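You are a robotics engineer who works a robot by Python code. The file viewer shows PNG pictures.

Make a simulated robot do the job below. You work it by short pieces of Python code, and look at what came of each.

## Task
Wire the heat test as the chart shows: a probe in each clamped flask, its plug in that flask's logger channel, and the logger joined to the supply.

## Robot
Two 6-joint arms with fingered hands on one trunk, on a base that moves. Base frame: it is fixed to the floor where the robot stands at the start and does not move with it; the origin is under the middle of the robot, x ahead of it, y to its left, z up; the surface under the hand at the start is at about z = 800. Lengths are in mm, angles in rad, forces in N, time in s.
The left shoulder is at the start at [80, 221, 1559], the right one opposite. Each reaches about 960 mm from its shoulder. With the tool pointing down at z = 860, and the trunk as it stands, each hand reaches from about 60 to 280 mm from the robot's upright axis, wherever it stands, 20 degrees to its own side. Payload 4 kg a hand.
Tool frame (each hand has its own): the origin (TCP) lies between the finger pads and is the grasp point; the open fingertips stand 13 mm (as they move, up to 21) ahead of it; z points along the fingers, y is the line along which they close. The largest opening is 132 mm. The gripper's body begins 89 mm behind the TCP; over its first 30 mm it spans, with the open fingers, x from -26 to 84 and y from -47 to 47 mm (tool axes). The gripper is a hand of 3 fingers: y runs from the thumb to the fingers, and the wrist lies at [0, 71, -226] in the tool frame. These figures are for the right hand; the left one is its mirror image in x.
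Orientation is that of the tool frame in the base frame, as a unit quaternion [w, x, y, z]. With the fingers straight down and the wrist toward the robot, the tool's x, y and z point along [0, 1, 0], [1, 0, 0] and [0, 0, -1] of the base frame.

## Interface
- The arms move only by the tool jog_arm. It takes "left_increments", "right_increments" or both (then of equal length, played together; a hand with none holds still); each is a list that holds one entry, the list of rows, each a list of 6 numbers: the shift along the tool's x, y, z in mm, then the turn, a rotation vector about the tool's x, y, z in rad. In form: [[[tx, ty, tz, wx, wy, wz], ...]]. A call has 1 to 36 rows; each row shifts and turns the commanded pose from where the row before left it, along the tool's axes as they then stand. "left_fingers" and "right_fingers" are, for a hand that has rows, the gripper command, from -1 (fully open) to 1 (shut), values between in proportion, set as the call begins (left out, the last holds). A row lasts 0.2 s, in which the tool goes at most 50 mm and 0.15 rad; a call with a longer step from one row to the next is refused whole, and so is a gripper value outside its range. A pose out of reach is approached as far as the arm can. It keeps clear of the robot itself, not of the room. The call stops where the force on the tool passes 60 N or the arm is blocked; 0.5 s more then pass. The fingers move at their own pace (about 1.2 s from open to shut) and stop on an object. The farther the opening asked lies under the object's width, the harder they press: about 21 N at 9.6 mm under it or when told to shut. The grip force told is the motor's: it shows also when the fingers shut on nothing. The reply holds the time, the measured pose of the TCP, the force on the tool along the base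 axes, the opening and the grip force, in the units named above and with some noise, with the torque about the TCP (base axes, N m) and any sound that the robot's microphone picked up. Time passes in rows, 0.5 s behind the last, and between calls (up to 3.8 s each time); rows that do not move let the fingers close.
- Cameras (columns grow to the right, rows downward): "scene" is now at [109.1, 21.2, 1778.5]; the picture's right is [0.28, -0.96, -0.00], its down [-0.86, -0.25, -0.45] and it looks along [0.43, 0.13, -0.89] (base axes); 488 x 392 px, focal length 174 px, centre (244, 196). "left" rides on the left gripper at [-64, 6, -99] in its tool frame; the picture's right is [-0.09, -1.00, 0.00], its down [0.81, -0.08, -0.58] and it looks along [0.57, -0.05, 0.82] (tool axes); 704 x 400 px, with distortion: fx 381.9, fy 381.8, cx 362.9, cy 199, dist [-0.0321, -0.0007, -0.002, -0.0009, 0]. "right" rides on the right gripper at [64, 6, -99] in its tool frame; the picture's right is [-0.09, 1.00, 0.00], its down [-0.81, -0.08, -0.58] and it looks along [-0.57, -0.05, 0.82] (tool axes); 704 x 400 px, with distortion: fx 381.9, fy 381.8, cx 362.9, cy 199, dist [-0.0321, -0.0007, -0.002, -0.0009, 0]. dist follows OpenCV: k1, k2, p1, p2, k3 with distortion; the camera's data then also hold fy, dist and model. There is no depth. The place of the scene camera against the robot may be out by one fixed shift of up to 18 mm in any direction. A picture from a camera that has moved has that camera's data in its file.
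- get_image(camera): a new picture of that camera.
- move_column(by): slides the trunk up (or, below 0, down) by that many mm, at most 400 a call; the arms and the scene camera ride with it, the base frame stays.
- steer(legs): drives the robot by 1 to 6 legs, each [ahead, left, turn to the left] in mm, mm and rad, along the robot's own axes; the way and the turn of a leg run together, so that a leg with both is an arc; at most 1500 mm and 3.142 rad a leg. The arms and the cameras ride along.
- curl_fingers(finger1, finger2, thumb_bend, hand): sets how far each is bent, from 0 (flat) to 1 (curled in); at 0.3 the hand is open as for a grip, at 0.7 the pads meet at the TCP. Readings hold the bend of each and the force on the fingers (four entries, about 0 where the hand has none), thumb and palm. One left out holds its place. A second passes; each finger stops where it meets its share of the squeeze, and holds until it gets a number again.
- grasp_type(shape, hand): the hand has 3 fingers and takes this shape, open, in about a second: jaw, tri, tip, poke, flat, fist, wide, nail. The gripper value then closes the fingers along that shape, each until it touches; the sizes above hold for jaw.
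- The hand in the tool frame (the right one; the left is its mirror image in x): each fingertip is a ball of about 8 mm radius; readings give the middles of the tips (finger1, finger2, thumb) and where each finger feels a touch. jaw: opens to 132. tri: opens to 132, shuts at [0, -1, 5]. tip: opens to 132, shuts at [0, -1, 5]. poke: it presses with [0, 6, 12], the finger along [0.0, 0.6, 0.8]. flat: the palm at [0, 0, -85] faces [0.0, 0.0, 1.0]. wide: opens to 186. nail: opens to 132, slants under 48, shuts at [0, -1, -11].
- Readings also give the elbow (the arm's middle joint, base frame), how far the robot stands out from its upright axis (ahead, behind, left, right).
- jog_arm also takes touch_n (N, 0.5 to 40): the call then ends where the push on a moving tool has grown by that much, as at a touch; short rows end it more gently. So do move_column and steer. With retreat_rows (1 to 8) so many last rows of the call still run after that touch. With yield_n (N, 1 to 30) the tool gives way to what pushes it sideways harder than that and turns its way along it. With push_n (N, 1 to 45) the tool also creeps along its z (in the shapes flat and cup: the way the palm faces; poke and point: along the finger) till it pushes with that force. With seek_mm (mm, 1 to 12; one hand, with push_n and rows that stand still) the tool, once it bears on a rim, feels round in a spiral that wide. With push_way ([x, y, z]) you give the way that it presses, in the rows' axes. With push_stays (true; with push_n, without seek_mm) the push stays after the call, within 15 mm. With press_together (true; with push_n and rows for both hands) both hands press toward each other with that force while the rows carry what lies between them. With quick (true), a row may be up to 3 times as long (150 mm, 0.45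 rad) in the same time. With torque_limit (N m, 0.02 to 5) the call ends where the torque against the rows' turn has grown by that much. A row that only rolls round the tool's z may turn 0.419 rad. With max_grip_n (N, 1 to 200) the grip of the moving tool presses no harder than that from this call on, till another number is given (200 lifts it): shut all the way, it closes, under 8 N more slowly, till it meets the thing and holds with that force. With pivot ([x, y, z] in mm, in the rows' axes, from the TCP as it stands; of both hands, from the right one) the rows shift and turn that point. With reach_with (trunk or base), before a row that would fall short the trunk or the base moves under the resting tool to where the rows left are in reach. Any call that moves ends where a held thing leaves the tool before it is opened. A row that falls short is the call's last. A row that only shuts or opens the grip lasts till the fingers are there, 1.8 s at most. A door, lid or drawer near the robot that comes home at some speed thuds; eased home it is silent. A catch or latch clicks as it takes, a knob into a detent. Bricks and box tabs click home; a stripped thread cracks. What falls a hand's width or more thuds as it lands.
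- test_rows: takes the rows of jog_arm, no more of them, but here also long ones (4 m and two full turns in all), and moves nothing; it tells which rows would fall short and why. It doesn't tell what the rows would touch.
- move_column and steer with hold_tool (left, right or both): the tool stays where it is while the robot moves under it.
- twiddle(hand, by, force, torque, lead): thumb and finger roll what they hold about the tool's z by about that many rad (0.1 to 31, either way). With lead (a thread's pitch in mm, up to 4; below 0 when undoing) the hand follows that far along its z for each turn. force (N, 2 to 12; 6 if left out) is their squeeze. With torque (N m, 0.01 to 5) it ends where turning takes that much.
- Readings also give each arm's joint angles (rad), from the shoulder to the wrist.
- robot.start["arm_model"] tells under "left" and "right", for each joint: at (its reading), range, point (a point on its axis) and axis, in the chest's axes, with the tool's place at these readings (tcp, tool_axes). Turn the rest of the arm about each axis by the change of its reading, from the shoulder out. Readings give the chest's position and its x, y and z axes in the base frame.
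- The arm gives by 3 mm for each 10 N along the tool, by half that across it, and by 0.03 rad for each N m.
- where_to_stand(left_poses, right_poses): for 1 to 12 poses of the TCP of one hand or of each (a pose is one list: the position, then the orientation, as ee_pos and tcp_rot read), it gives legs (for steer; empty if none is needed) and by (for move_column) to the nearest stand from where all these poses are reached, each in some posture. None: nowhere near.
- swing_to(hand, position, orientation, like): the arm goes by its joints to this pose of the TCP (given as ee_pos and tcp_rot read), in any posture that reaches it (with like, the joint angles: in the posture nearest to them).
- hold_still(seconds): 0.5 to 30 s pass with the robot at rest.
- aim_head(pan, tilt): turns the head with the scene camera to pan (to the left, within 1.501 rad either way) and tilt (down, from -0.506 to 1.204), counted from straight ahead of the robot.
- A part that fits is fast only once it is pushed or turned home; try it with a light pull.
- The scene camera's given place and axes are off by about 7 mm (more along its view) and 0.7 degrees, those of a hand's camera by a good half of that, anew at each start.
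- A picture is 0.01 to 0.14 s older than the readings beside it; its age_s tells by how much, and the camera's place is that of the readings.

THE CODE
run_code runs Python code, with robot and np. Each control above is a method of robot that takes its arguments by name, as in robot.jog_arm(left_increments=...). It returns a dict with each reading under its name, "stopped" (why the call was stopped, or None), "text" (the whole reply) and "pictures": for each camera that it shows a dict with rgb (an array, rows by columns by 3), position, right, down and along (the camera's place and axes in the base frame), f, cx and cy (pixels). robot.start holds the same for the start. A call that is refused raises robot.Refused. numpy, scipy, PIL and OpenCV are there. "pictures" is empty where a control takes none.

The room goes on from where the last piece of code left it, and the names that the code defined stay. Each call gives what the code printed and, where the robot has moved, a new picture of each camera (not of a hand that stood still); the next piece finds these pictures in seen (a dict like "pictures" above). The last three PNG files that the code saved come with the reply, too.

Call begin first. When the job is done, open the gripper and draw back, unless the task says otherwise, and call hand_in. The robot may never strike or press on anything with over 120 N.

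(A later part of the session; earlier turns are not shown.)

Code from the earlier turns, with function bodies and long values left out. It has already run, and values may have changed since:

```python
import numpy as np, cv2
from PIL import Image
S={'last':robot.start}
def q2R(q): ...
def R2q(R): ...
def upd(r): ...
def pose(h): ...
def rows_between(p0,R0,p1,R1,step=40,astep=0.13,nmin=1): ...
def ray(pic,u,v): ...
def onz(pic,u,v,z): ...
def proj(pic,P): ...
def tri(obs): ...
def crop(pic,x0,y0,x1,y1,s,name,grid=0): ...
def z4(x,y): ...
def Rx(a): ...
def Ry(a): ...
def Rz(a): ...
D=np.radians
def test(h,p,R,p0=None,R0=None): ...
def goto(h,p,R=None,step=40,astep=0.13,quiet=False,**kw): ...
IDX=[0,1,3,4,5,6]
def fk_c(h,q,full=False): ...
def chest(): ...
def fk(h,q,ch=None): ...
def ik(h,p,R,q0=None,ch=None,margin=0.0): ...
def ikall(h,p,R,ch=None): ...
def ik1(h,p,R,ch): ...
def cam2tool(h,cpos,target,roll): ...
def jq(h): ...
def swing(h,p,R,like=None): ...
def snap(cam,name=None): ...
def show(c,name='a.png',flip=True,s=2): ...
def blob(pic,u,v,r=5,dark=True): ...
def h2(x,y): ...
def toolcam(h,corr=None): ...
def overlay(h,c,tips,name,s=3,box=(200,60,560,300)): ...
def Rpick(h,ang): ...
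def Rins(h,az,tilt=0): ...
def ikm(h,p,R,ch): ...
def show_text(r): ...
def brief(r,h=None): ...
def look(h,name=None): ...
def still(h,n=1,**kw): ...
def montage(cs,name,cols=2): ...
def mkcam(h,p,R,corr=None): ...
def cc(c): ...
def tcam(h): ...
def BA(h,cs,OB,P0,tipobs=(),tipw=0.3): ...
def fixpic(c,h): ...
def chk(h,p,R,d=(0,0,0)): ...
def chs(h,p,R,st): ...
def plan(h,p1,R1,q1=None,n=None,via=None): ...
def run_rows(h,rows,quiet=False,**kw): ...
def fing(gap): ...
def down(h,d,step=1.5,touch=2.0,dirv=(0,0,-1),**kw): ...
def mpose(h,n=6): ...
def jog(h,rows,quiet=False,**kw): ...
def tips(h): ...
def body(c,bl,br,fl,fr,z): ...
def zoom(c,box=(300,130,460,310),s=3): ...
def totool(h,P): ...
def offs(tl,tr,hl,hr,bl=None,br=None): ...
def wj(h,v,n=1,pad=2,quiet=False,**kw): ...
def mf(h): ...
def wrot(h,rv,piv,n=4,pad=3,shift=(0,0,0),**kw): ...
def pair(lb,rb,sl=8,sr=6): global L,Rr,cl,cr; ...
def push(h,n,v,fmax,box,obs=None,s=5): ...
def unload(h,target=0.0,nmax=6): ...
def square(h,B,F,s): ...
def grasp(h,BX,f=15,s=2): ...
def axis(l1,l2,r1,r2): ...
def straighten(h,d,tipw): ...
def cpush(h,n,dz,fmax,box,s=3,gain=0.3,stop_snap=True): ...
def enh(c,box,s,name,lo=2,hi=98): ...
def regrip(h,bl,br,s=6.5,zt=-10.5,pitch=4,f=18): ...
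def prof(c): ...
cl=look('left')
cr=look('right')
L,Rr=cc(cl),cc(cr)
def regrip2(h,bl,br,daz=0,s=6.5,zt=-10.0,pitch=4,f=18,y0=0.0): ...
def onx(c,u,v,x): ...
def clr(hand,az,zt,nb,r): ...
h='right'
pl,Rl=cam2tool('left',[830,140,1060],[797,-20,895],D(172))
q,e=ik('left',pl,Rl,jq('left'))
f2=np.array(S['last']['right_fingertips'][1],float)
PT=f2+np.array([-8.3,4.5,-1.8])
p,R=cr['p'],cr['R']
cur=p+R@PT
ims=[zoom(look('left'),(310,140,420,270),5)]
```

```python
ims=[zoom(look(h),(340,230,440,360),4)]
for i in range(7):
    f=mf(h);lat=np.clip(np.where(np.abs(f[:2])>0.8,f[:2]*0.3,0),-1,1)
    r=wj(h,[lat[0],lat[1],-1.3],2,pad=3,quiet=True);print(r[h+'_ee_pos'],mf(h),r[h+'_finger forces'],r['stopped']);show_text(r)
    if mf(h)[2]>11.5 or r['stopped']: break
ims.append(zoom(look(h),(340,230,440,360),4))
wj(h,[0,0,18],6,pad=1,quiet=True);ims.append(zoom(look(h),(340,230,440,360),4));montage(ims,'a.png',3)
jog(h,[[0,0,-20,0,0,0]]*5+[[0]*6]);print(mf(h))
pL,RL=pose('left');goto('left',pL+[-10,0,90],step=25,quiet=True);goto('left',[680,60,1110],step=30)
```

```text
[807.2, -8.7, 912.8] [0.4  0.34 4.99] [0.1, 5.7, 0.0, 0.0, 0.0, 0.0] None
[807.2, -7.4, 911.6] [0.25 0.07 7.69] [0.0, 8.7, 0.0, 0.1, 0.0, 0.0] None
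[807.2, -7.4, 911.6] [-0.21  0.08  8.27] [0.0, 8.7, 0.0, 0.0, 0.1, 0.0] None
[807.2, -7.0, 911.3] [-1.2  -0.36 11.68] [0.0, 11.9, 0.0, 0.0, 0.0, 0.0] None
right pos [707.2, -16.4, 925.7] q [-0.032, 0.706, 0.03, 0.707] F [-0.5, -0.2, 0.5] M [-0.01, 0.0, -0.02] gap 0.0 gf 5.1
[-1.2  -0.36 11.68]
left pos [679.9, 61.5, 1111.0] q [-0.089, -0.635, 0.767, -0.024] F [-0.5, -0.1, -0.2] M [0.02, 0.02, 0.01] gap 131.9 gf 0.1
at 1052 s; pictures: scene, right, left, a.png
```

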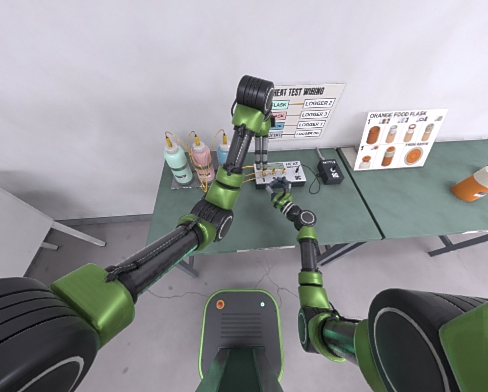

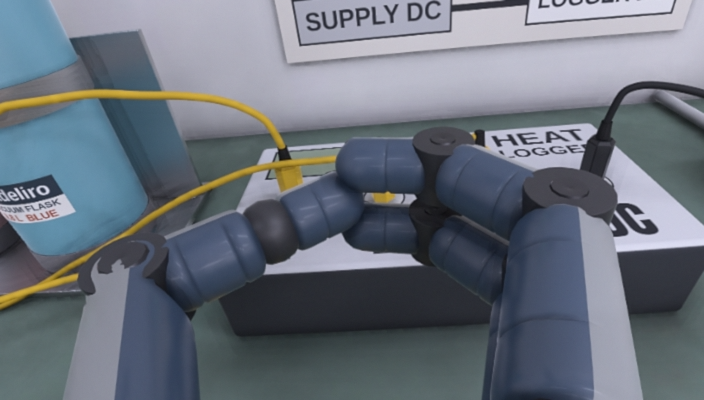

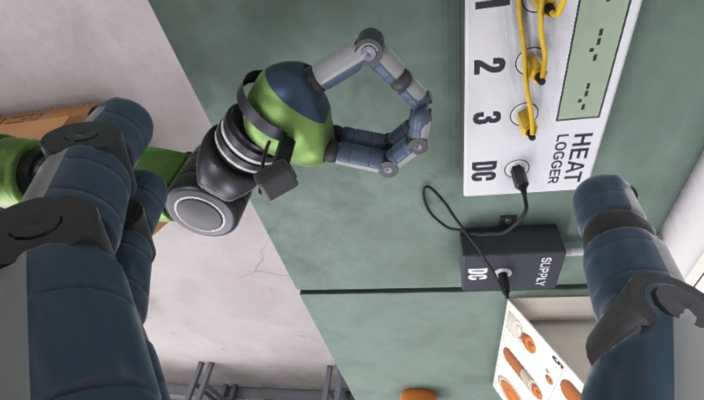

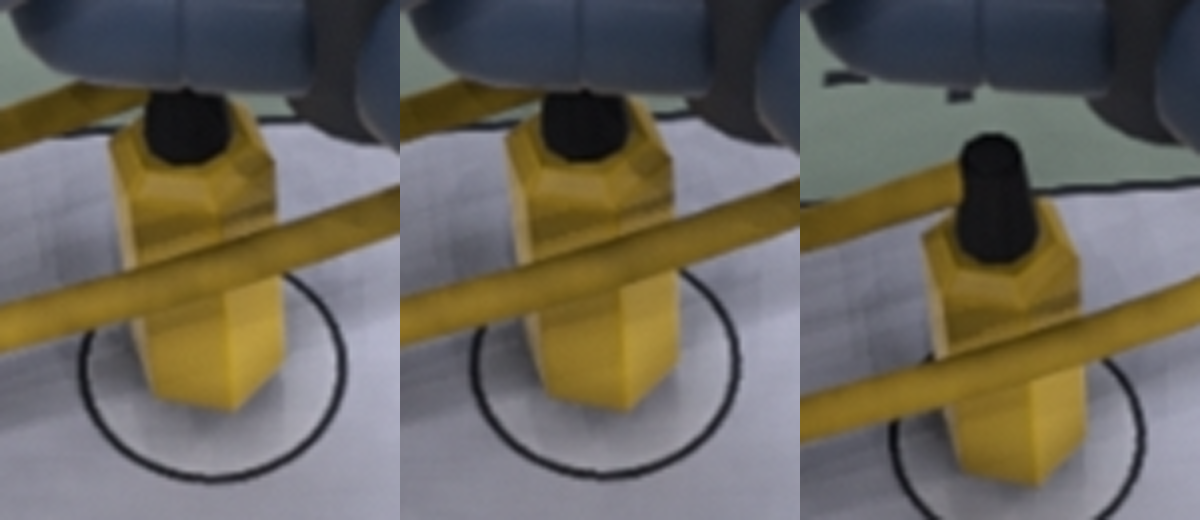

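```python
bx0,by0=S['last']['robot x, y, heading'][:2]
for bx,by in [(97,-50),(97,-120),(97,-190)]:
    off=np.array([bx0-bx,by0-by,0])
    for az in (20,35):
        q,e=ik('right',np.array([830,-338,877.])+off,Rins('right',D(az),D(4)),np.array([0.2,0.3,0,1.2,1.6,-1.1,-0.1]));print(bx,by,az,q[IDX].round(2),round(e,1))
    for cam in ([860,-110,1010],[830,-100,1010]):
        pl,Rl=cam2tool('left',cam,[821,-344,875],D(172));q,e=ik('left',pl+off,Rl,np.array([-0.4,0.9,0,0.9,0.1,-1.1,-2.8]));print('   obs',pl.round(0),q[IDX].round(2),round(e,1))
wj('right',[-70,-120,40],4,pad=0,quiet=True,right_fingers=fing(22),max_grip_n=200)
r=upd(robot.steer(legs=[[22,-260,0]]));print(r['robot x, y, heading'],r['stopped']);print(pose('right')[0],pose('left')[0])
```

```text
97 -50 20 [ 0.42  0.44  0.87  1.54 -1.46 -0.21] 0.0
97 -50 35 [ 0.46  0.81  0.21  1.42 -1.69 -0.52] 3.2
   obs [ 845. -210.  948.] [-0.41  1.11  0.42  0.26 -0.84 -2.83] 0.0
   obs [ 828. -201.  949.] [-0.42  0.91  0.82  0.13 -1.   -2.62] 0.0
97 -120 20 [ 0.29  0.35  1.01  1.56 -1.33 -0.15] 0.0
97 -120 35 [ 0.34  0.59  0.63  1.49 -1.63 -0.32] 0.0
   obs [ 845. -210.  948.] [-0.31  0.94  0.77  0.29 -1.03 -2.89] 0.0
   obs [ 828. -201.  949.] [-0.32  0.81  1.01  0.19 -1.11 -2.71] 0.0
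97 -190 20 [ 0.15  0.3   1.09  1.58 -1.2  -0.13] 0.0
97 -190 35 [ 0.22  0.49  0.8   1.53 -1.52 -0.24] 0.0
   obs [ 845. -210.  948.] [-0.21  0.86  0.93  0.35 -1.13 -2.97] 0.0
   obs [ 828. -201.  949.] [-0.21  0.75  1.13  0.26 -1.18 -2.81] 0.0
[88.3, -106.4, -0.008] None
[ 657.7 -397.9  964.6] [ 700.3 -200.7 1110.5]
at 1057 s; pictures: scene, right, left
```

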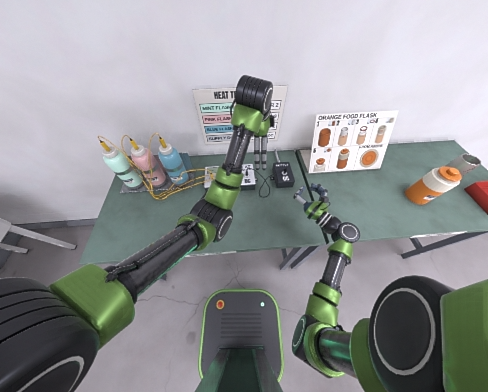

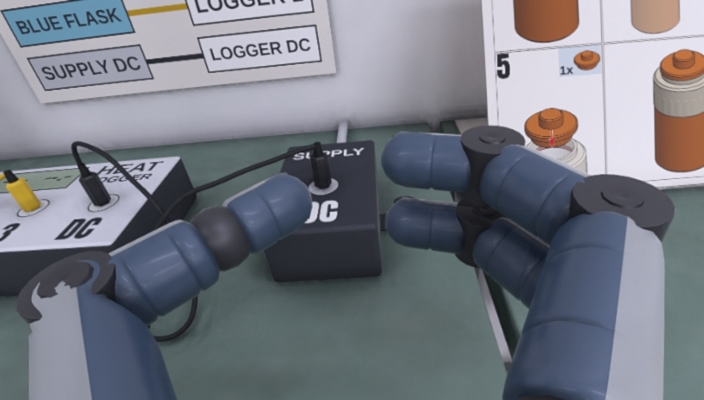

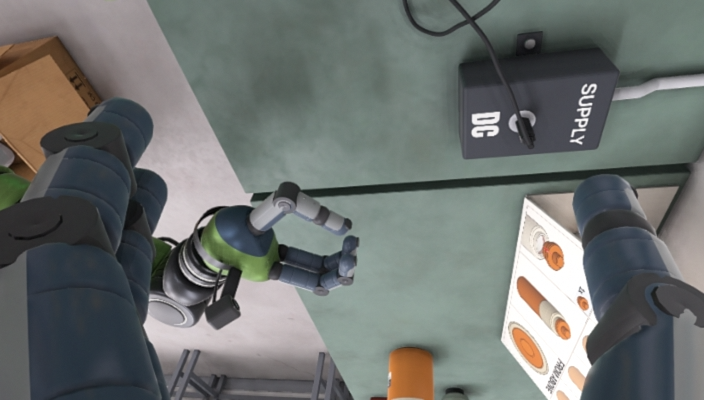

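```python
R=Rins('right',D(27),D(4));pt=np.array([821,-344,883.])-R@np.array([6.5,0,-10.5]);print(pt,ik(h,pt,R,jq(h)))
goto(h,pt+R@np.array([0,0,-110])+[0,0,20],R,step=20,quiet=True)
goto(h,pt+R@np.array([0,0,-42]),R,step=12,touch_n=4)
pl,Rl=cam2tool('left',[850,-120,1030],[821,-344,875],D(172));q,e=ik('left',pl,Rl,jq('left'));print(pl,q,e);assert e<1
goto('left',pl+[0,0,70],Rl,step=25,quiet=True);goto('left',pl,step=15,touch_n=4);still('left',2)
pair((310,140,420,260),(290,70,410,240),7,5)
```

```text
[ 829.929 -339.451  875.783] (array([ 0.331,  0.472,  0.   ,  0.823,  1.531, -1.492, -0.229]), 0.0030889195396167296)
right pos [793.6, -355.1, 878.8] q [-0.157, 0.711, 0.171, 0.663] F [-0.2, -0.3, -0.1] M [0.0, 0.0, 0.03] gap 21.2 gf 0.0
[ 839.164 -214.528  960.009] [-0.363  0.952  0.     0.797  0.149 -1.066 -2.791] 0.005816143386777889
left pos [837.9, -213.7, 960.2] q [-0.16, -0.651, 0.737, -0.088] F [-0.5, 0.2, 0.4] M [0.0, -0.01, -0.02] gap 131.9 gf 0.0
at 1068 s; pictures: scene, right, left, l.png, r.png
```

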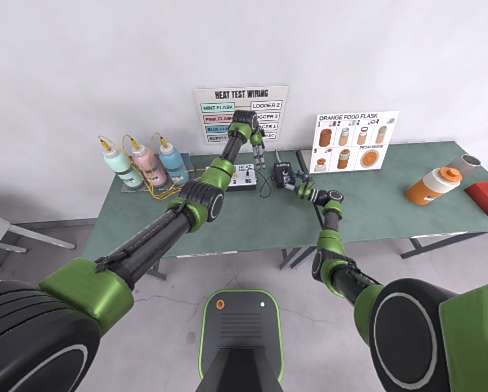

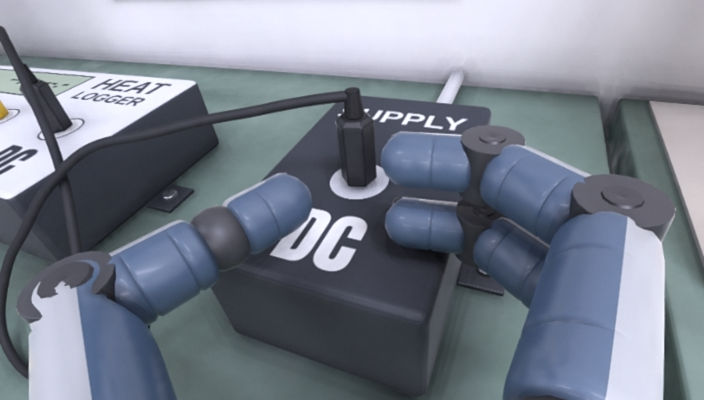

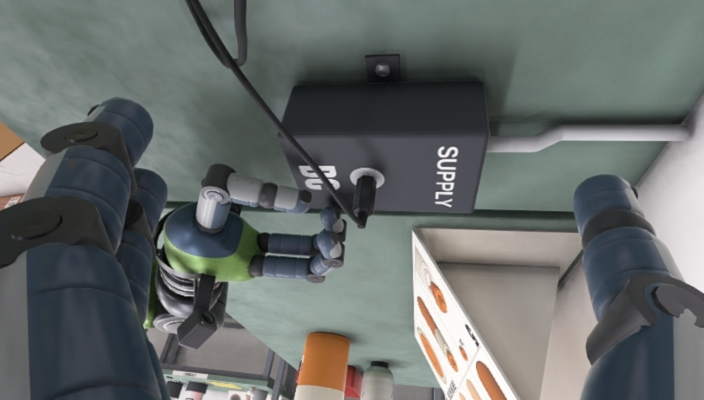

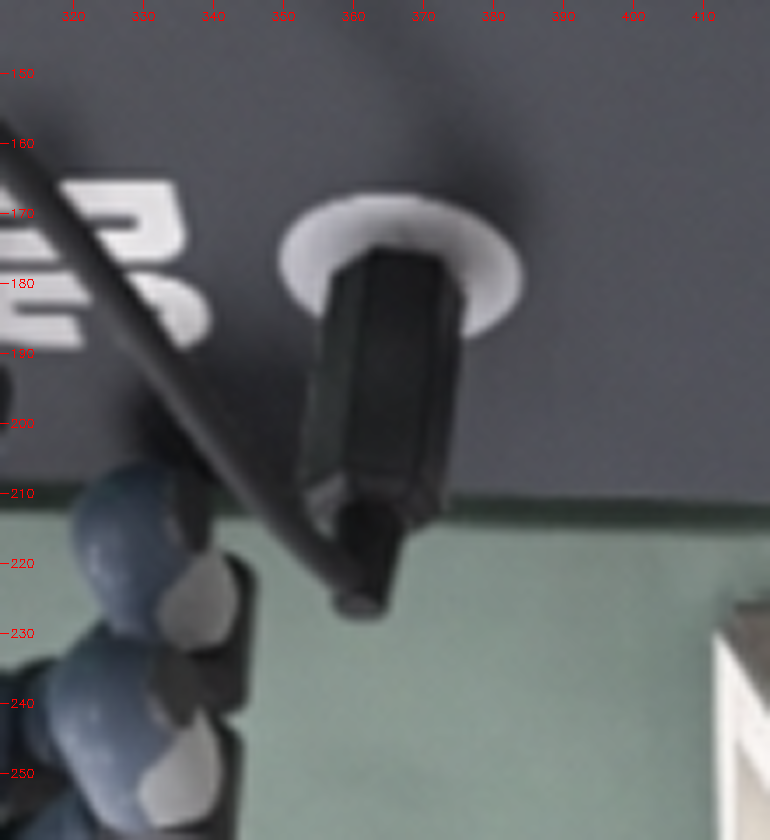

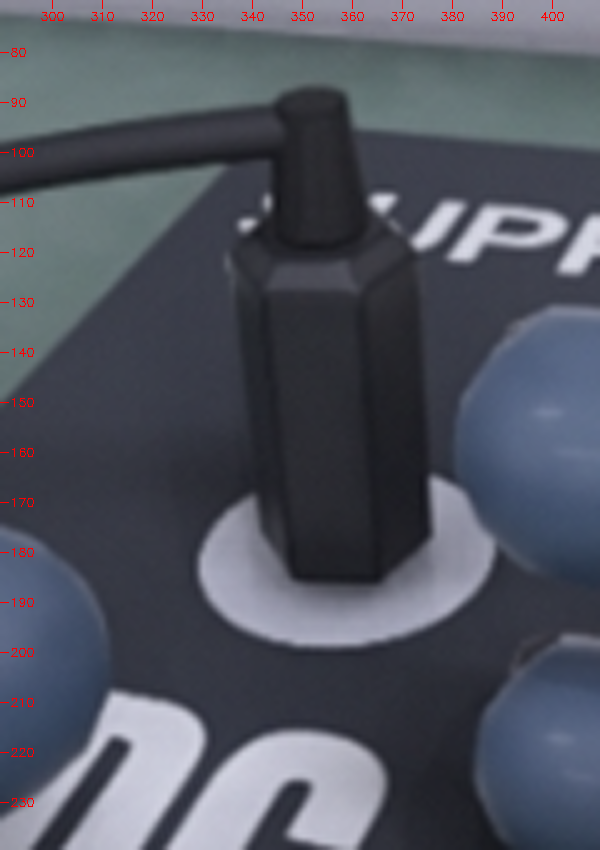

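```python
b,e=tri([(L,361,226),(Rr,351.8,89.7)]);g,e2=tri([(L,366.7,178),(Rr,358.7,181.3)]);print(b,e,g,e2,b-g)
o_,d_=ray(Rr,351.8,89.7);edge=o_+d_*((b-o_)@d_)-[0,0,11.8]
p,R=cr['p'],cr['R'];T=R.T@(edge-p);print(T)
sh=R@(T-np.array([7.0,-0.3,-10.0]));print(sh)
wj(h,sh*0.5,2,pad=0,quiet=True,touch_n=3);print(S['last']['stopped'])
wj(h,sh*0.5,4,pad=3,quiet=True,touch_n=3);print(S['last']['stopped'],mf(h),pose(h)[0])
pair((310,140,420,260),(280,100,420,300),7,4)
```

```text
[ 822.4 -343.7  896.4] [1.1, 1.1] [ 821.7 -342.8  855.5] [1.4, 1.4] [ 0.7 -0.9 40.9]
[ 6.55   2.081 31.17 ]
[37.703 16.375 -3.345]
None
None [-0.4  -0.41 -0.13] [ 828.5 -340.8  874.5]
at 1071 s; pictures: scene, right, l.png, r.png
```

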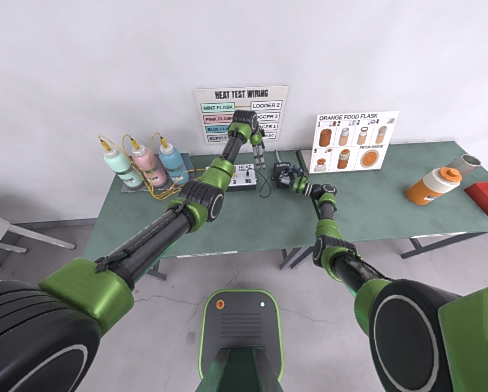

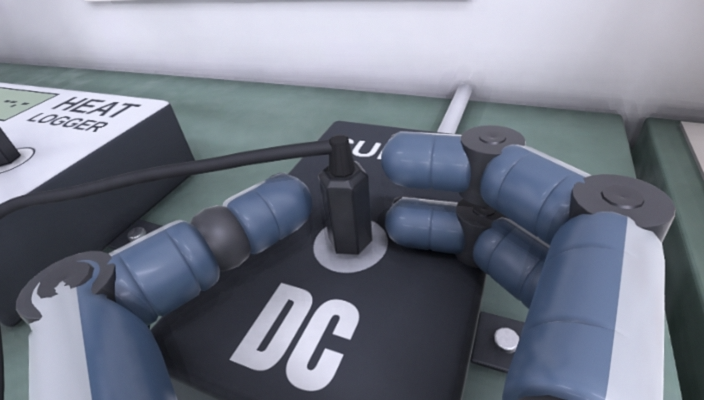

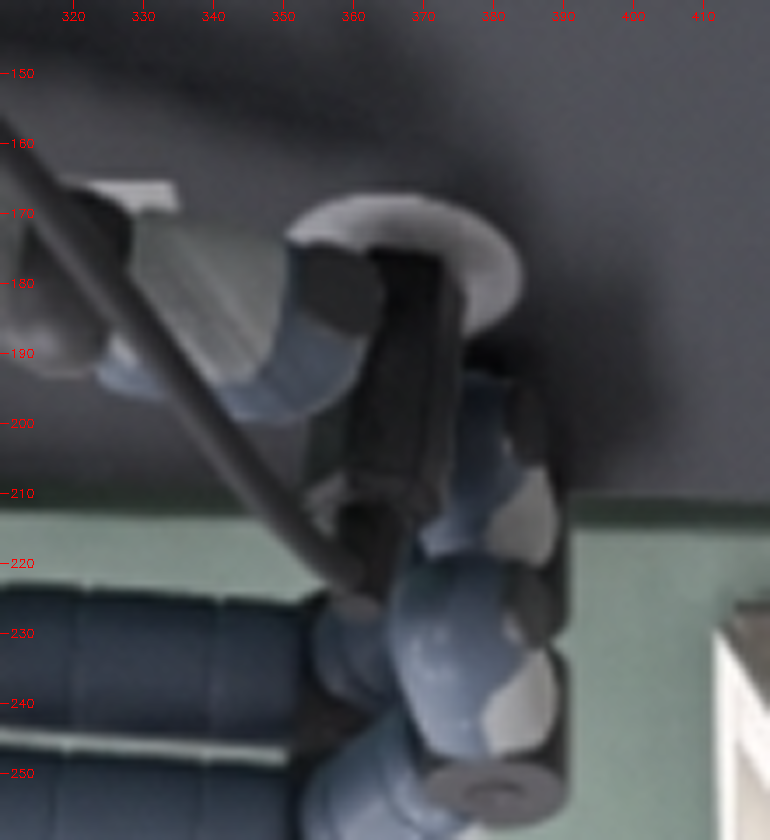

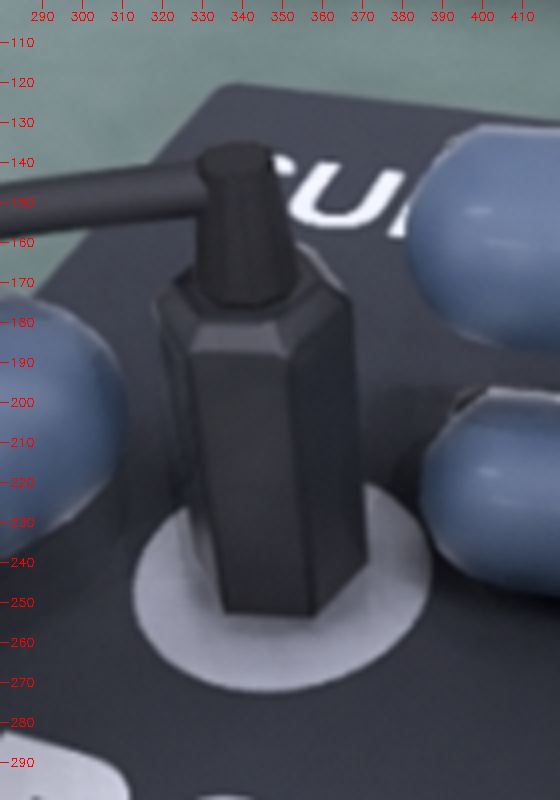

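```python
wj(h,pose(h)[1]@np.array([0,-0.6,1.5]),1,pad=1,quiet=True)
jog(h,[[0]*6]*6,max_grip_n=19,right_fingers=1);tips(h);print(mf(h));z0=pose(h)[0][2]
ims=[zoom(look(h),(295,125,405,305),2)]
for i in range(12):
    f=mf(h);lat=np.clip(np.where(np.abs(f[:2])>0.8,f[:2]*0.3,0),-1,1)
    r=wj(h,[lat[0],lat[1],1.4],2,pad=3,quiet=True);print(r[h+'_ee_pos'],mf(h),r[h+'_finger forces'],r[h+'_finger_gap'],r['stopped']);show_text(r)
    ims.append(zoom(look(h),(295,125,405,305),2))
    if np.linalg.norm(mf(h))>14 or r['stopped'] or r[h+'_ee_pos'][2]>z0+5.0 or r[h+'_finger_gap']<6: break
tips(h);montage(ims,'a.png',min(7,len(ims)));crop(look('left'),320,150,410,260,7,'l.png',10)
```

```text
right pos [832.7, -337.8, 875.5] q [-0.156, 0.712, 0.171, 0.663] F [0.5, 1.9, 0.2] M [0.0, 0.0, -0.02] gap 10.6 gf 19.1
tips [[12.0, 13.0, -12.1], [-12.0, 12.7, -10.6], [-0.6, -12.8, -12.9]] ff [6.9, 7.0, 0.0, 0.0, 16.0, 0.0] gap 10.6 gf 19.1 ['right_touch: [[9.4, 7.6, -12.7], [-10.6, 8.1, -13.0], [-0.6, -5.3, -12.2]]']
[0.52 1.05 0.36]
[832.2, -337.7, 875.7] [ 1.42  0.68 -1.04] [7.5, 8.4, 0.1, 0.0, 16.2, 0.1] 8.8 None
[832.0, -339.6, 875.1] [ 0.23  0.92 -5.2 ] [6.6, 8.1, 0.0, 0.1, 15.4, 0.1] 8.8 None
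[832.9, -338.5, 878.8] [ 0.46  0.   -8.46] [7.1, 9.1, 0.0, 0.0, 15.3, 0.0] 7.7 None
[832.2, -338.9, 878.8] [ 0.69  0.69 -9.44] [7.2, 9.5, 0.0, 0.0, 16.2, 0.0] 7.7 None
[833.6, -338.0, 880.8] [ 1.12 -0.18 -9.54] [7.5, 9.9, 0.0, 0.0, 16.0, 0.1] 7.7 None
tips [[12.5, 11.2, -11.8], [-12.0, 12.7, -10.6], [0.2, -10.5, -12.8]] ff [7.5, 9.9, 0.0, 0.0, 16.0, 0.1] gap 7.7 gf 18.7 ['right_touch: [[8.9, 7.0, -12.4], [-11.1, 8.1, -13.2], [-0.9, -4.9, -13.0]]']
at 1079 s; pictures: scene, right, a.png, l.png
```

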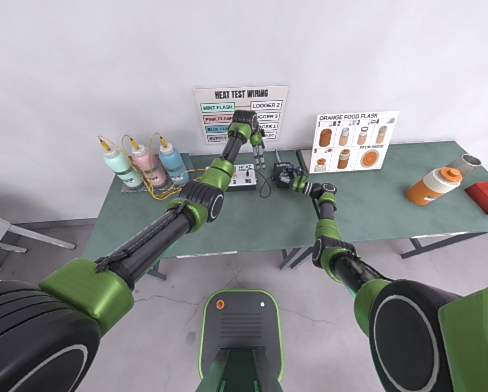

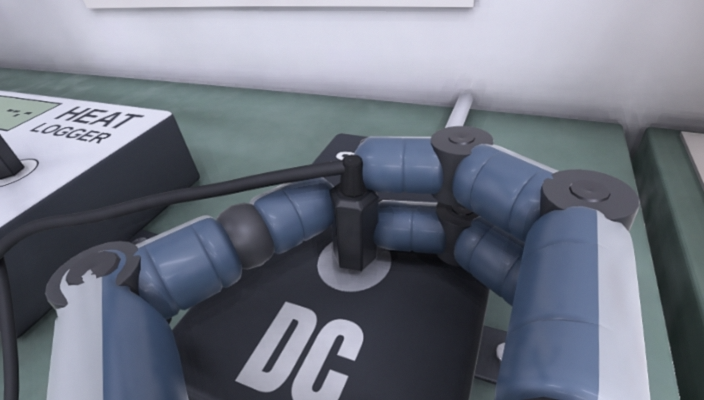

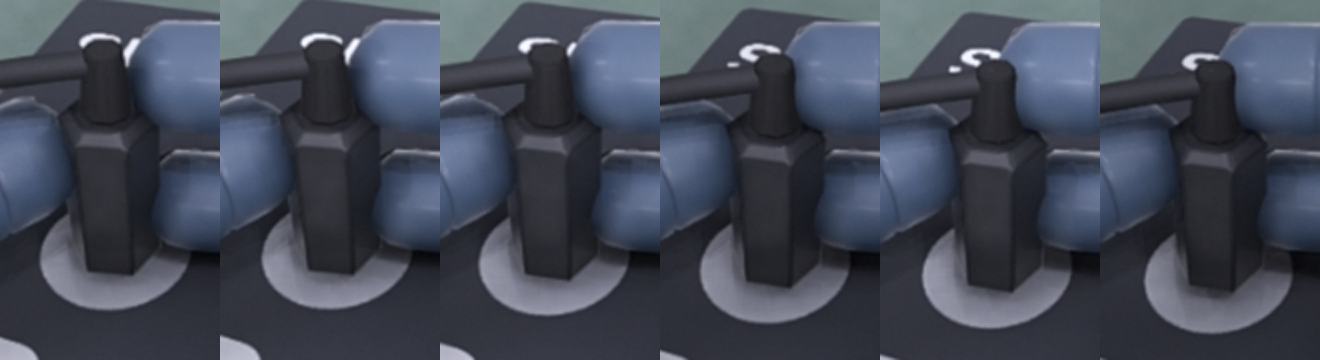

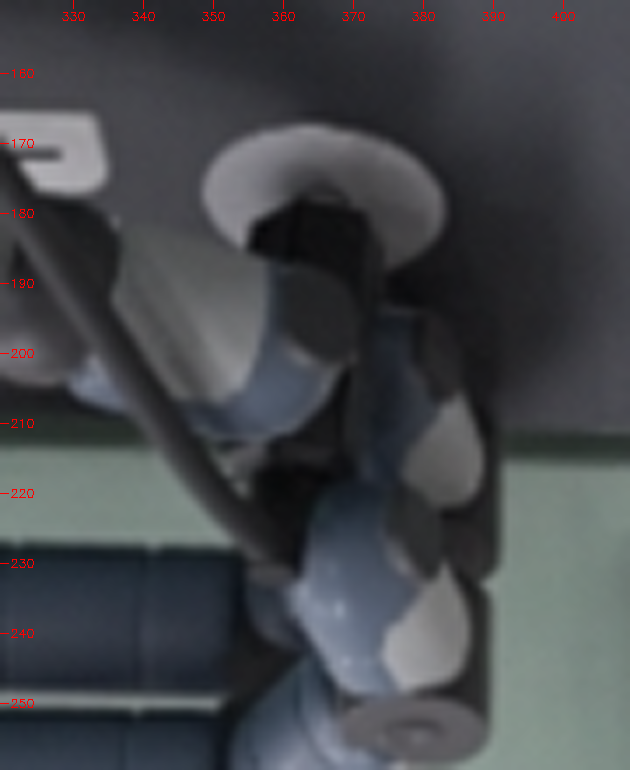

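```python
ims=[zoom(look('left'),(330,155,400,250),4)]
for i in range(3):
    f=mf(h);lat=np.clip(np.where(np.abs(f[:2])>0.8,f[:2]*0.3,0),-1,1)
    r=wj(h,[lat[0],lat[1],0.8],2,pad=3,quiet=True);print(r[h+'_ee_pos'],mf(h),r[h+'_finger forces'],r[h+'_finger_gap'],r['stopped']);show_text(r)
    ims.append(zoom(look('left'),(330,155,400,250),4))
    if abs(mf(h)[2])<7 or r['stopped'] or r[h+'_ee_pos'][2]>z0+7.5 or r[h+'_finger_gap']<6: break
unload(h,0.0)
jog(h,[[0]*6]*4,right_fingers=fing(20),max_grip_n=200);tips(h);print(mf(h))
montage(ims,'a.png',len(ims))
pair((320,150,410,260),(280,100,420,310),7,4)
```

```text
[833.0, -337.3, 880.2] [ 0.27  0.18 -9.6 ] [7.2, 9.3, 0.0, 0.1, 16.1, 0.0] 7.7 None
[833.8, -338.9, 884.5] [ 0.26 -0.44  0.78] [10.0, 8.7, 0.0, 0.0, 16.8, 0.0] 7.7 None
heard: pop
right pos [833.3, -338.2, 884.4] q [-0.162, 0.712, 0.173, 0.661] F [0.5, 0.6, -0.7] M [-0.01, -0.01, -0.03] gap 20.3 gf 0.0
tips [[12.1, 17.9, -10.8], [-12.0, 18.1, -10.2], [-0.8, -20.5, -12.0]] ff [0.1, 0.0, 0.0, 0.0, 0.1, 0.0] gap 20.3 gf 0.0 []
[ 0.44 -0.39  0.88]
at 1082 s; pictures: scene, right, a.png, l.png, r.png
```

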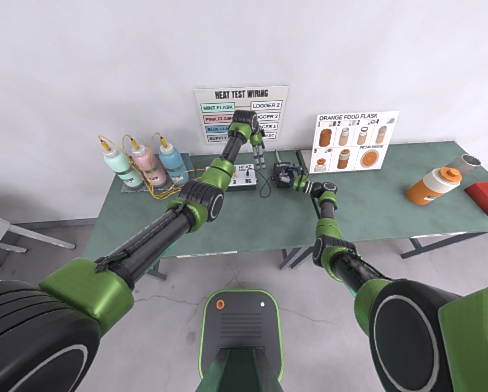

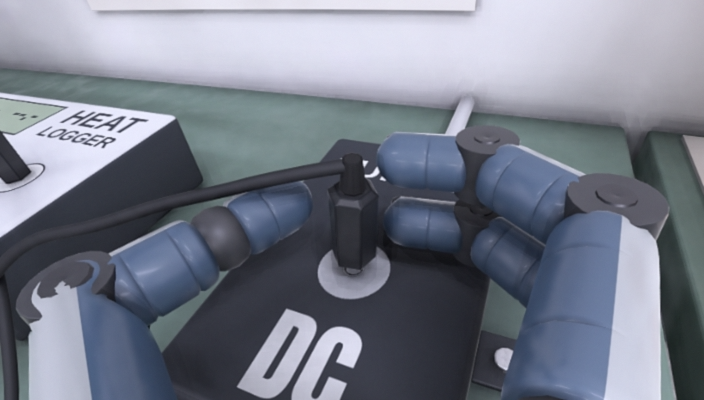

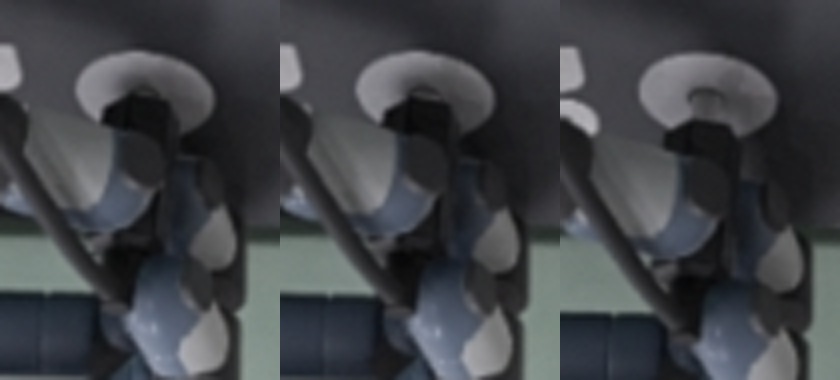

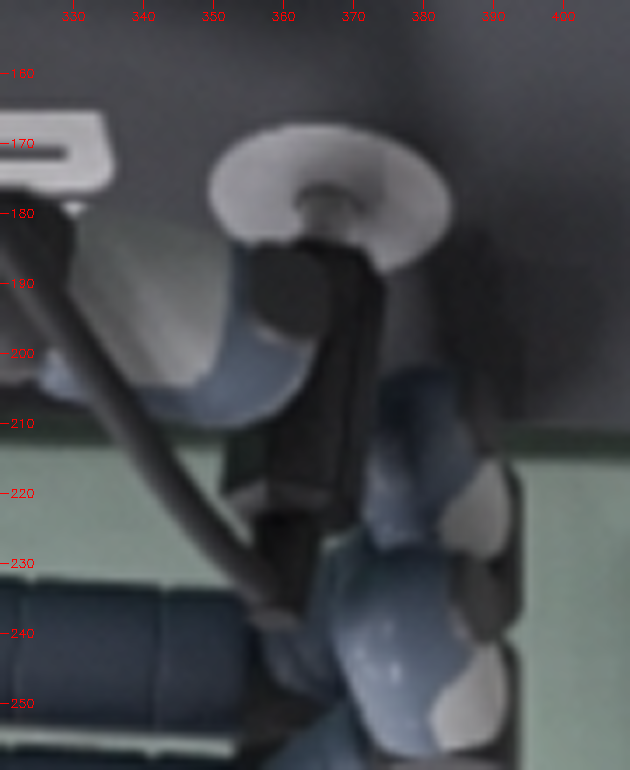

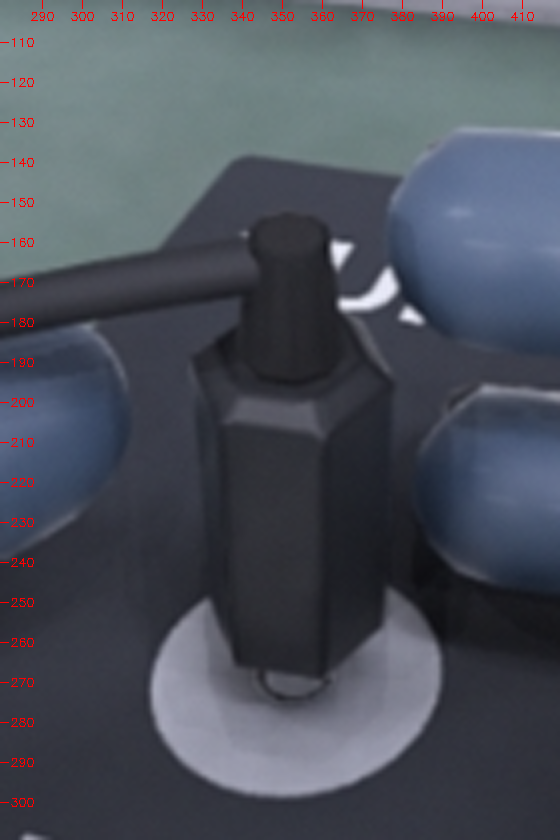

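```python
regrip2(h,(358.3,237.3),(351.7,157.7),daz=0,s=6.8,zt=-10.5,pitch=0.5,y0=0)
jog(h,[[0]*6]*6,max_grip_n=19,right_fingers=1);tips(h);print(mf(h))
ims=[zoom(look(h),(295,125,405,305),2)]
for i in range(18):
    f=mf(h);lat=np.clip(np.where(np.abs(f[:2])>0.8,f[:2]*0.3,0),-1,1)
    r=wj(h,[lat[0],lat[1],-1.4],2,pad=3,quiet=True);print(r[h+'_ee_pos'],mf(h),r[h+'_finger forces'],r[h+'_finger_gap'],r['stopped']);show_text(r)
    ims.append(zoom(look(h),(295,125,405,305),2))
    if np.linalg.norm(mf(h))>15.5 or r['stopped'] or 'snap' in r['text'] or r[h+'_finger_gap']<5.5: break
tips(h);montage(ims,'a.png',min(7,len(ims)))
```

```text
boot top [ 819.8 -349.   903.8] [1.0, 1.0] back edge in tool [  6.187   2.908 -18.091]
shift [-5.421 -6.088 -0.058]
[-0.09 -0.28  0.04] [ 0.354  0.438  0.     0.915  1.52  -1.524 -0.164]
right pos [828.3, -344.5, 883.1] q [-0.16, 0.715, 0.172, 0.658] F [-0.2, -0.4, 2.1] M [-0.04, 0.03, 0.02] gap 7.4 gf 19.6
tips [[11.4, 11.9, -10.6], [-11.9, 11.7, -10.4], [-0.1, -10.2, -14.2]] ff [8.7, 7.2, 0.1, 0.1, 12.8, 0.0] gap 7.4 gf 19.6 ['right_touch: [[9.0, 8.2, -9.2], [-10.1, 6.1, -6.7], [0.5, -5.1, -10.5]]']
[ 0.11 -0.59  0.75]
[828.5, -344.7, 882.6] [-0.31 -1.2   2.71] [9.5, 8.0, 0.0, 0.0, 14.1, 0.1] 6.6 None
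[828.4, -346.0, 882.5] [-0.6  -1.29  4.96] [9.7, 7.7, 0.0, 0.0, 14.5, 0.1] 6.5 None
[828.6, -346.3, 882.2] [-0.5  -0.71  7.66] [10.1, 7.7, 0.1, 0.0, 15.4, 0.0] 6.5 None
[827.2, -346.3, 881.9] [-0.94 -0.84 10.23] [10.7, 7.5, 0.1, 0.0, 16.1, 0.1] 6.5 None
[827.0, -346.4, 881.7] [-0.74 -1.25 12.34] [11.5, 7.6, 0.1, 0.0, 15.4, 0.1] 6.8 None
[827.3, -346.7, 881.4] [-1.57 -0.97 14.4 ] [12.0, 7.2, 0.1, 0.0, 16.9, 0.0] 6.8 None
[826.8, -347.6, 882.2] [-0.81 -0.9  15.53] [13.0, 7.1, 0.0, 0.1, 16.8, 0.1] 6.8 None
tips [[12.0, 11.3, -10.7], [-11.9, 11.7, -10.4], [-0.1, -10.2, -14.2]] ff [13.0, 7.1, 0.0, 0.1, 16.8, 0.1] gap 6.8 gf 19.2 ['right_touch: [[8.9, 8.4, -9.2], [-8.1, 5.1, -5.7], [-1.4, -4.3, -11.1]]']
at 1094 s; pictures: scene, right, a.png
```

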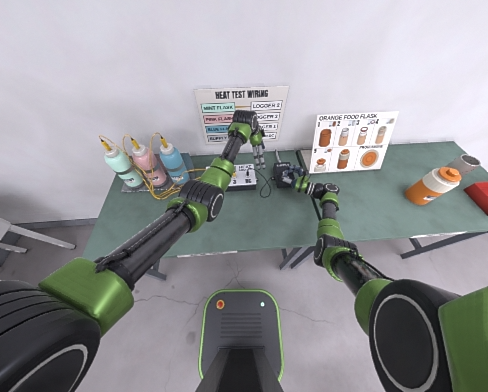

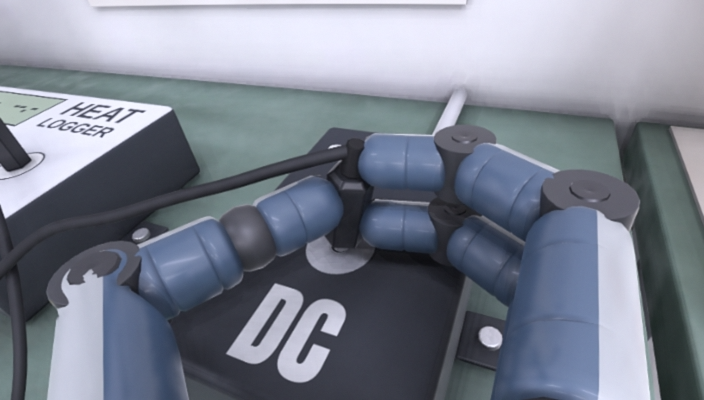

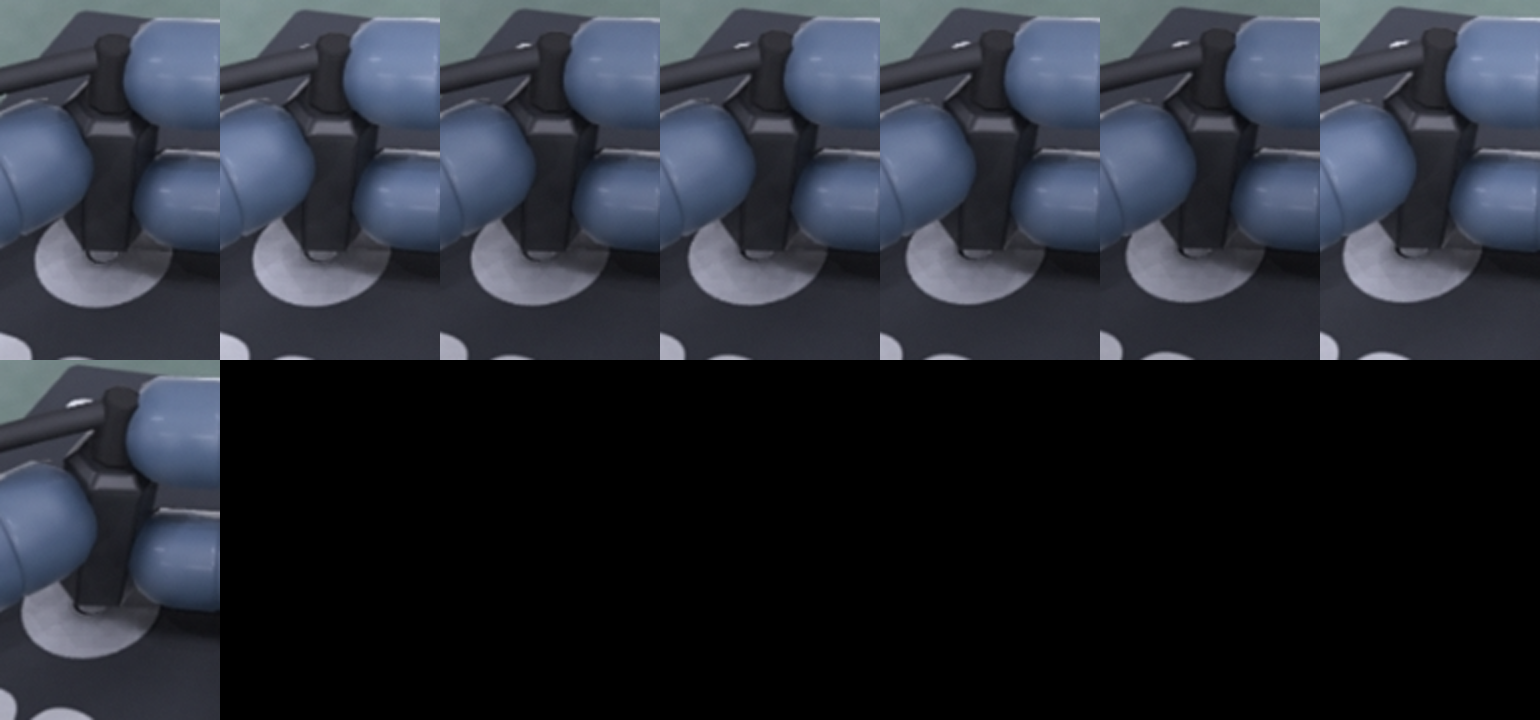

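```python
unload(h,1.5)
jog(h,[[0]*6]*4,right_fingers=fing(21),max_grip_n=200);tips(h);print(mf(h))
pair((320,150,410,260),(280,100,420,310),7,4)
```

```text
[826.4, -347.0, 881.0] [-0.17  0.02  6.37]
[826.5, -346.7, 881.5] [-0.47  0.6   2.21]
right pos [826.7, -346.8, 880.9] q [-0.162, 0.714, 0.172, 0.659] F [0.0, 0.1, -0.2] M [-0.02, 0.01, -0.01] gap 21.8 gf 0.0
tips [[12.3, 18.4, -10.7], [-11.9, 18.7, -10.8], [0.0, -20.8, -12.4]] ff [0.0, 0.0, 0.1, 0.0, 0.0, 0.0] gap 21.8 gf 0.0 []
[0.07 0.24 0.9 ]
at 1098 s; pictures: scene, right, l.png, r.png
```

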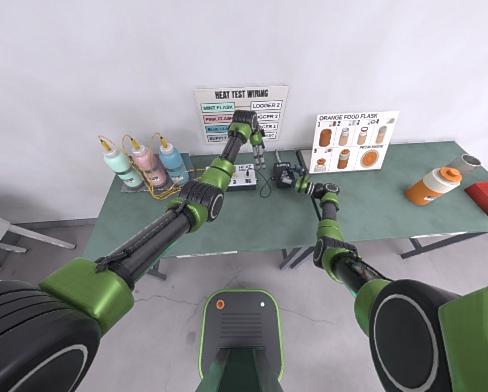

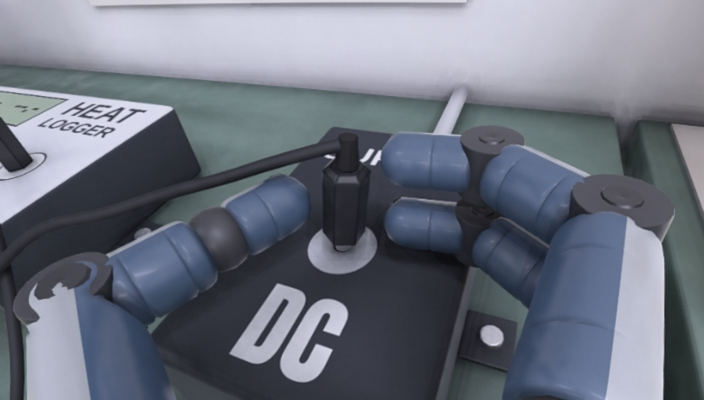

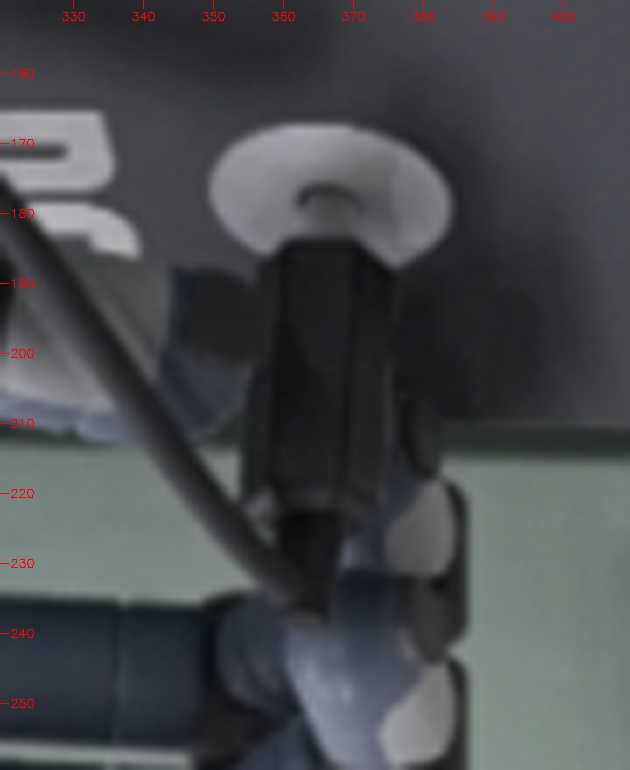

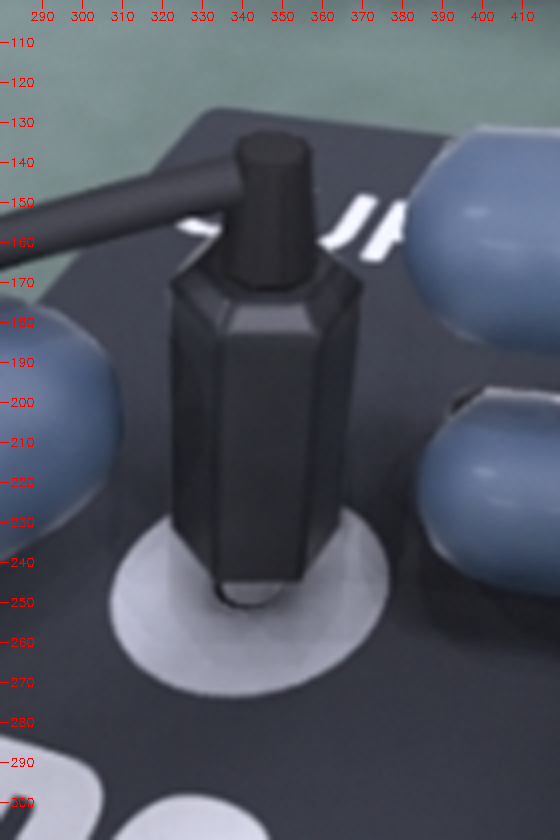

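```python
b,e=tri([(L,362.5,237.5),(Rr,347.8,136)]);g,e2=tri([(L,366.7,177.7),(Rr,341.7,247.5)]);print(b,e,g,e2,b-g)
g_own=onz(Rr,341.7,247.5,855.7);print(g_own)
p,R=cr['p'],cr['R'];T=R.T@(g_own+[0,0,np.linalg.norm(b-g)-11.8]-p);print(T)
sh=R@(T-np.array([7.2,-0.5,-10.5]));print(sh)
wj(h,sh,3,pad=3,quiet=True);print(mf(h),pose(h)[0])
jog(h,[[0]*6]*6,max_grip_n=7,right_fingers=1);tips(h);print(mf(h))
pair((320,150,410,260),(280,100,420,310),7,4)
```

```text
[ 823.5 -350.2  901.5] [0.9, 0.9] [ 821.3 -342.9  855.3] [1.3, 1.3] [ 2.2 -7.3 46.2]
[ 819.553 -342.856  855.7  ]
[ 8.01  -6.054 -5.844]
[1.628 7.093 0.472]
[-0.08 -0.24  0.14] [ 828.7 -338.3  882.6]
right pos [829.1, -338.8, 882.5] q [-0.161, 0.714, 0.172, 0.659] F [1.4, -2.1, -0.3] M [-0.06, -0.05, 0.03] gap 2.6 gf 6.9
tips [[11.9, 6.1, -11.6], [-12.2, 12.7, -10.1], [0.4, -7.9, -12.5]] ff [0.0, 4.4, 0.0, 0.0, 2.4, 0.1] gap 2.6 gf 6.9 ['right_touch: [-, [-15.7, 7.1, -2.0], [-5.6, -5.7, -2.7]]']
[ 0.3  -0.71  0.09]
at 1102 s; pictures: scene, right, l.png, r.png
```

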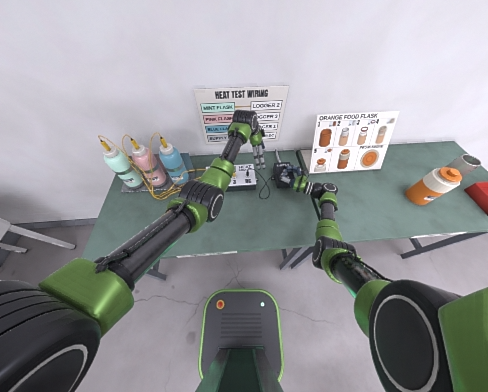

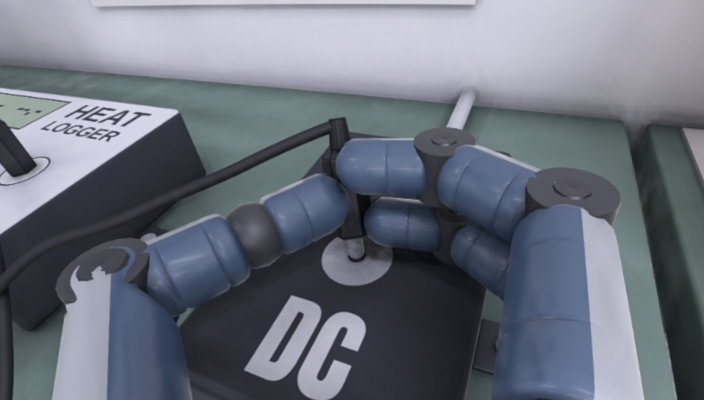

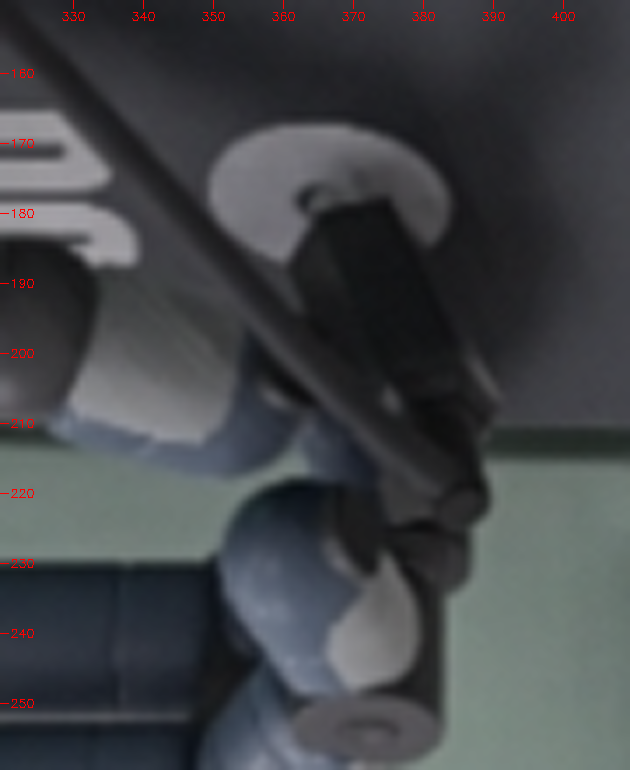

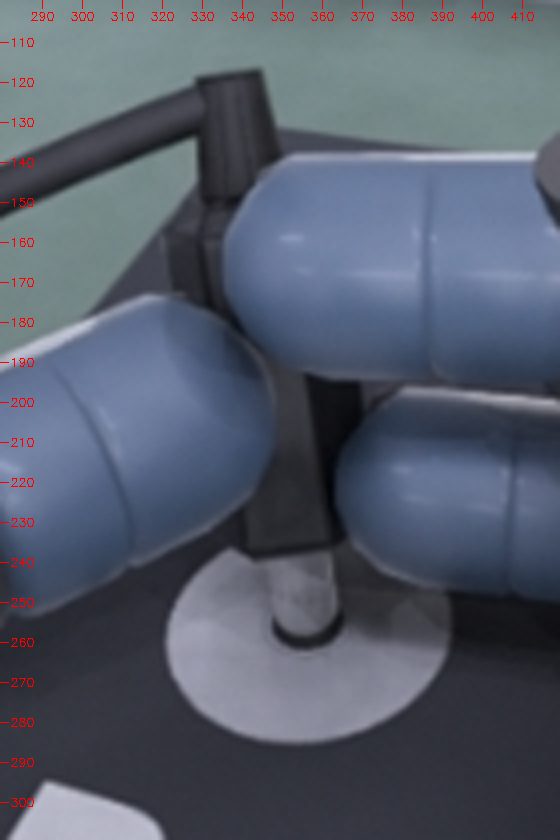

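```python
b,e=tri([(L,385.3,221.3),(Rr,336.5,118)]);g,e2=tri([(L,366.7,177.7),(Rr,356.5,256.5)]);print(b,e,g,e2,b-g,np.linalg.norm(b-g))
p,R=cr['p'],cr['R'];print('boot in tool',R.T@(b-p),'hole in tool',R.T@(g-p))
d=(b-g)/np.linalg.norm(b-g);print('tilt',np.degrees(np.arccos(d[2])),'azimuth',np.degrees(np.arctan2(d[1],d[0])))
Image.fromarray(cv2.resize(np.clip((cl['rgb'][150:270,320:410]/255.)**0.6*255,0,255).astype(np.uint8)[::-1,::-1],None,fx=8,fy=8,interpolation=cv2.INTER_CUBIC)).save('l.png')
```

```text
[ 839.2 -331.1  899.2] [0.8, 0.8] [ 821.8 -342.4  855.8] [1.0, 1.0] [17.4 11.3 43.4] 48.104157824454326
boot in tool [16.959 -2.108 11.039] hole in tool [-27.958   0.116  -6.037]
tilt 25.55004446297104 azimuth 33.00071306947836
at 1102 s; pictures: l.png
```

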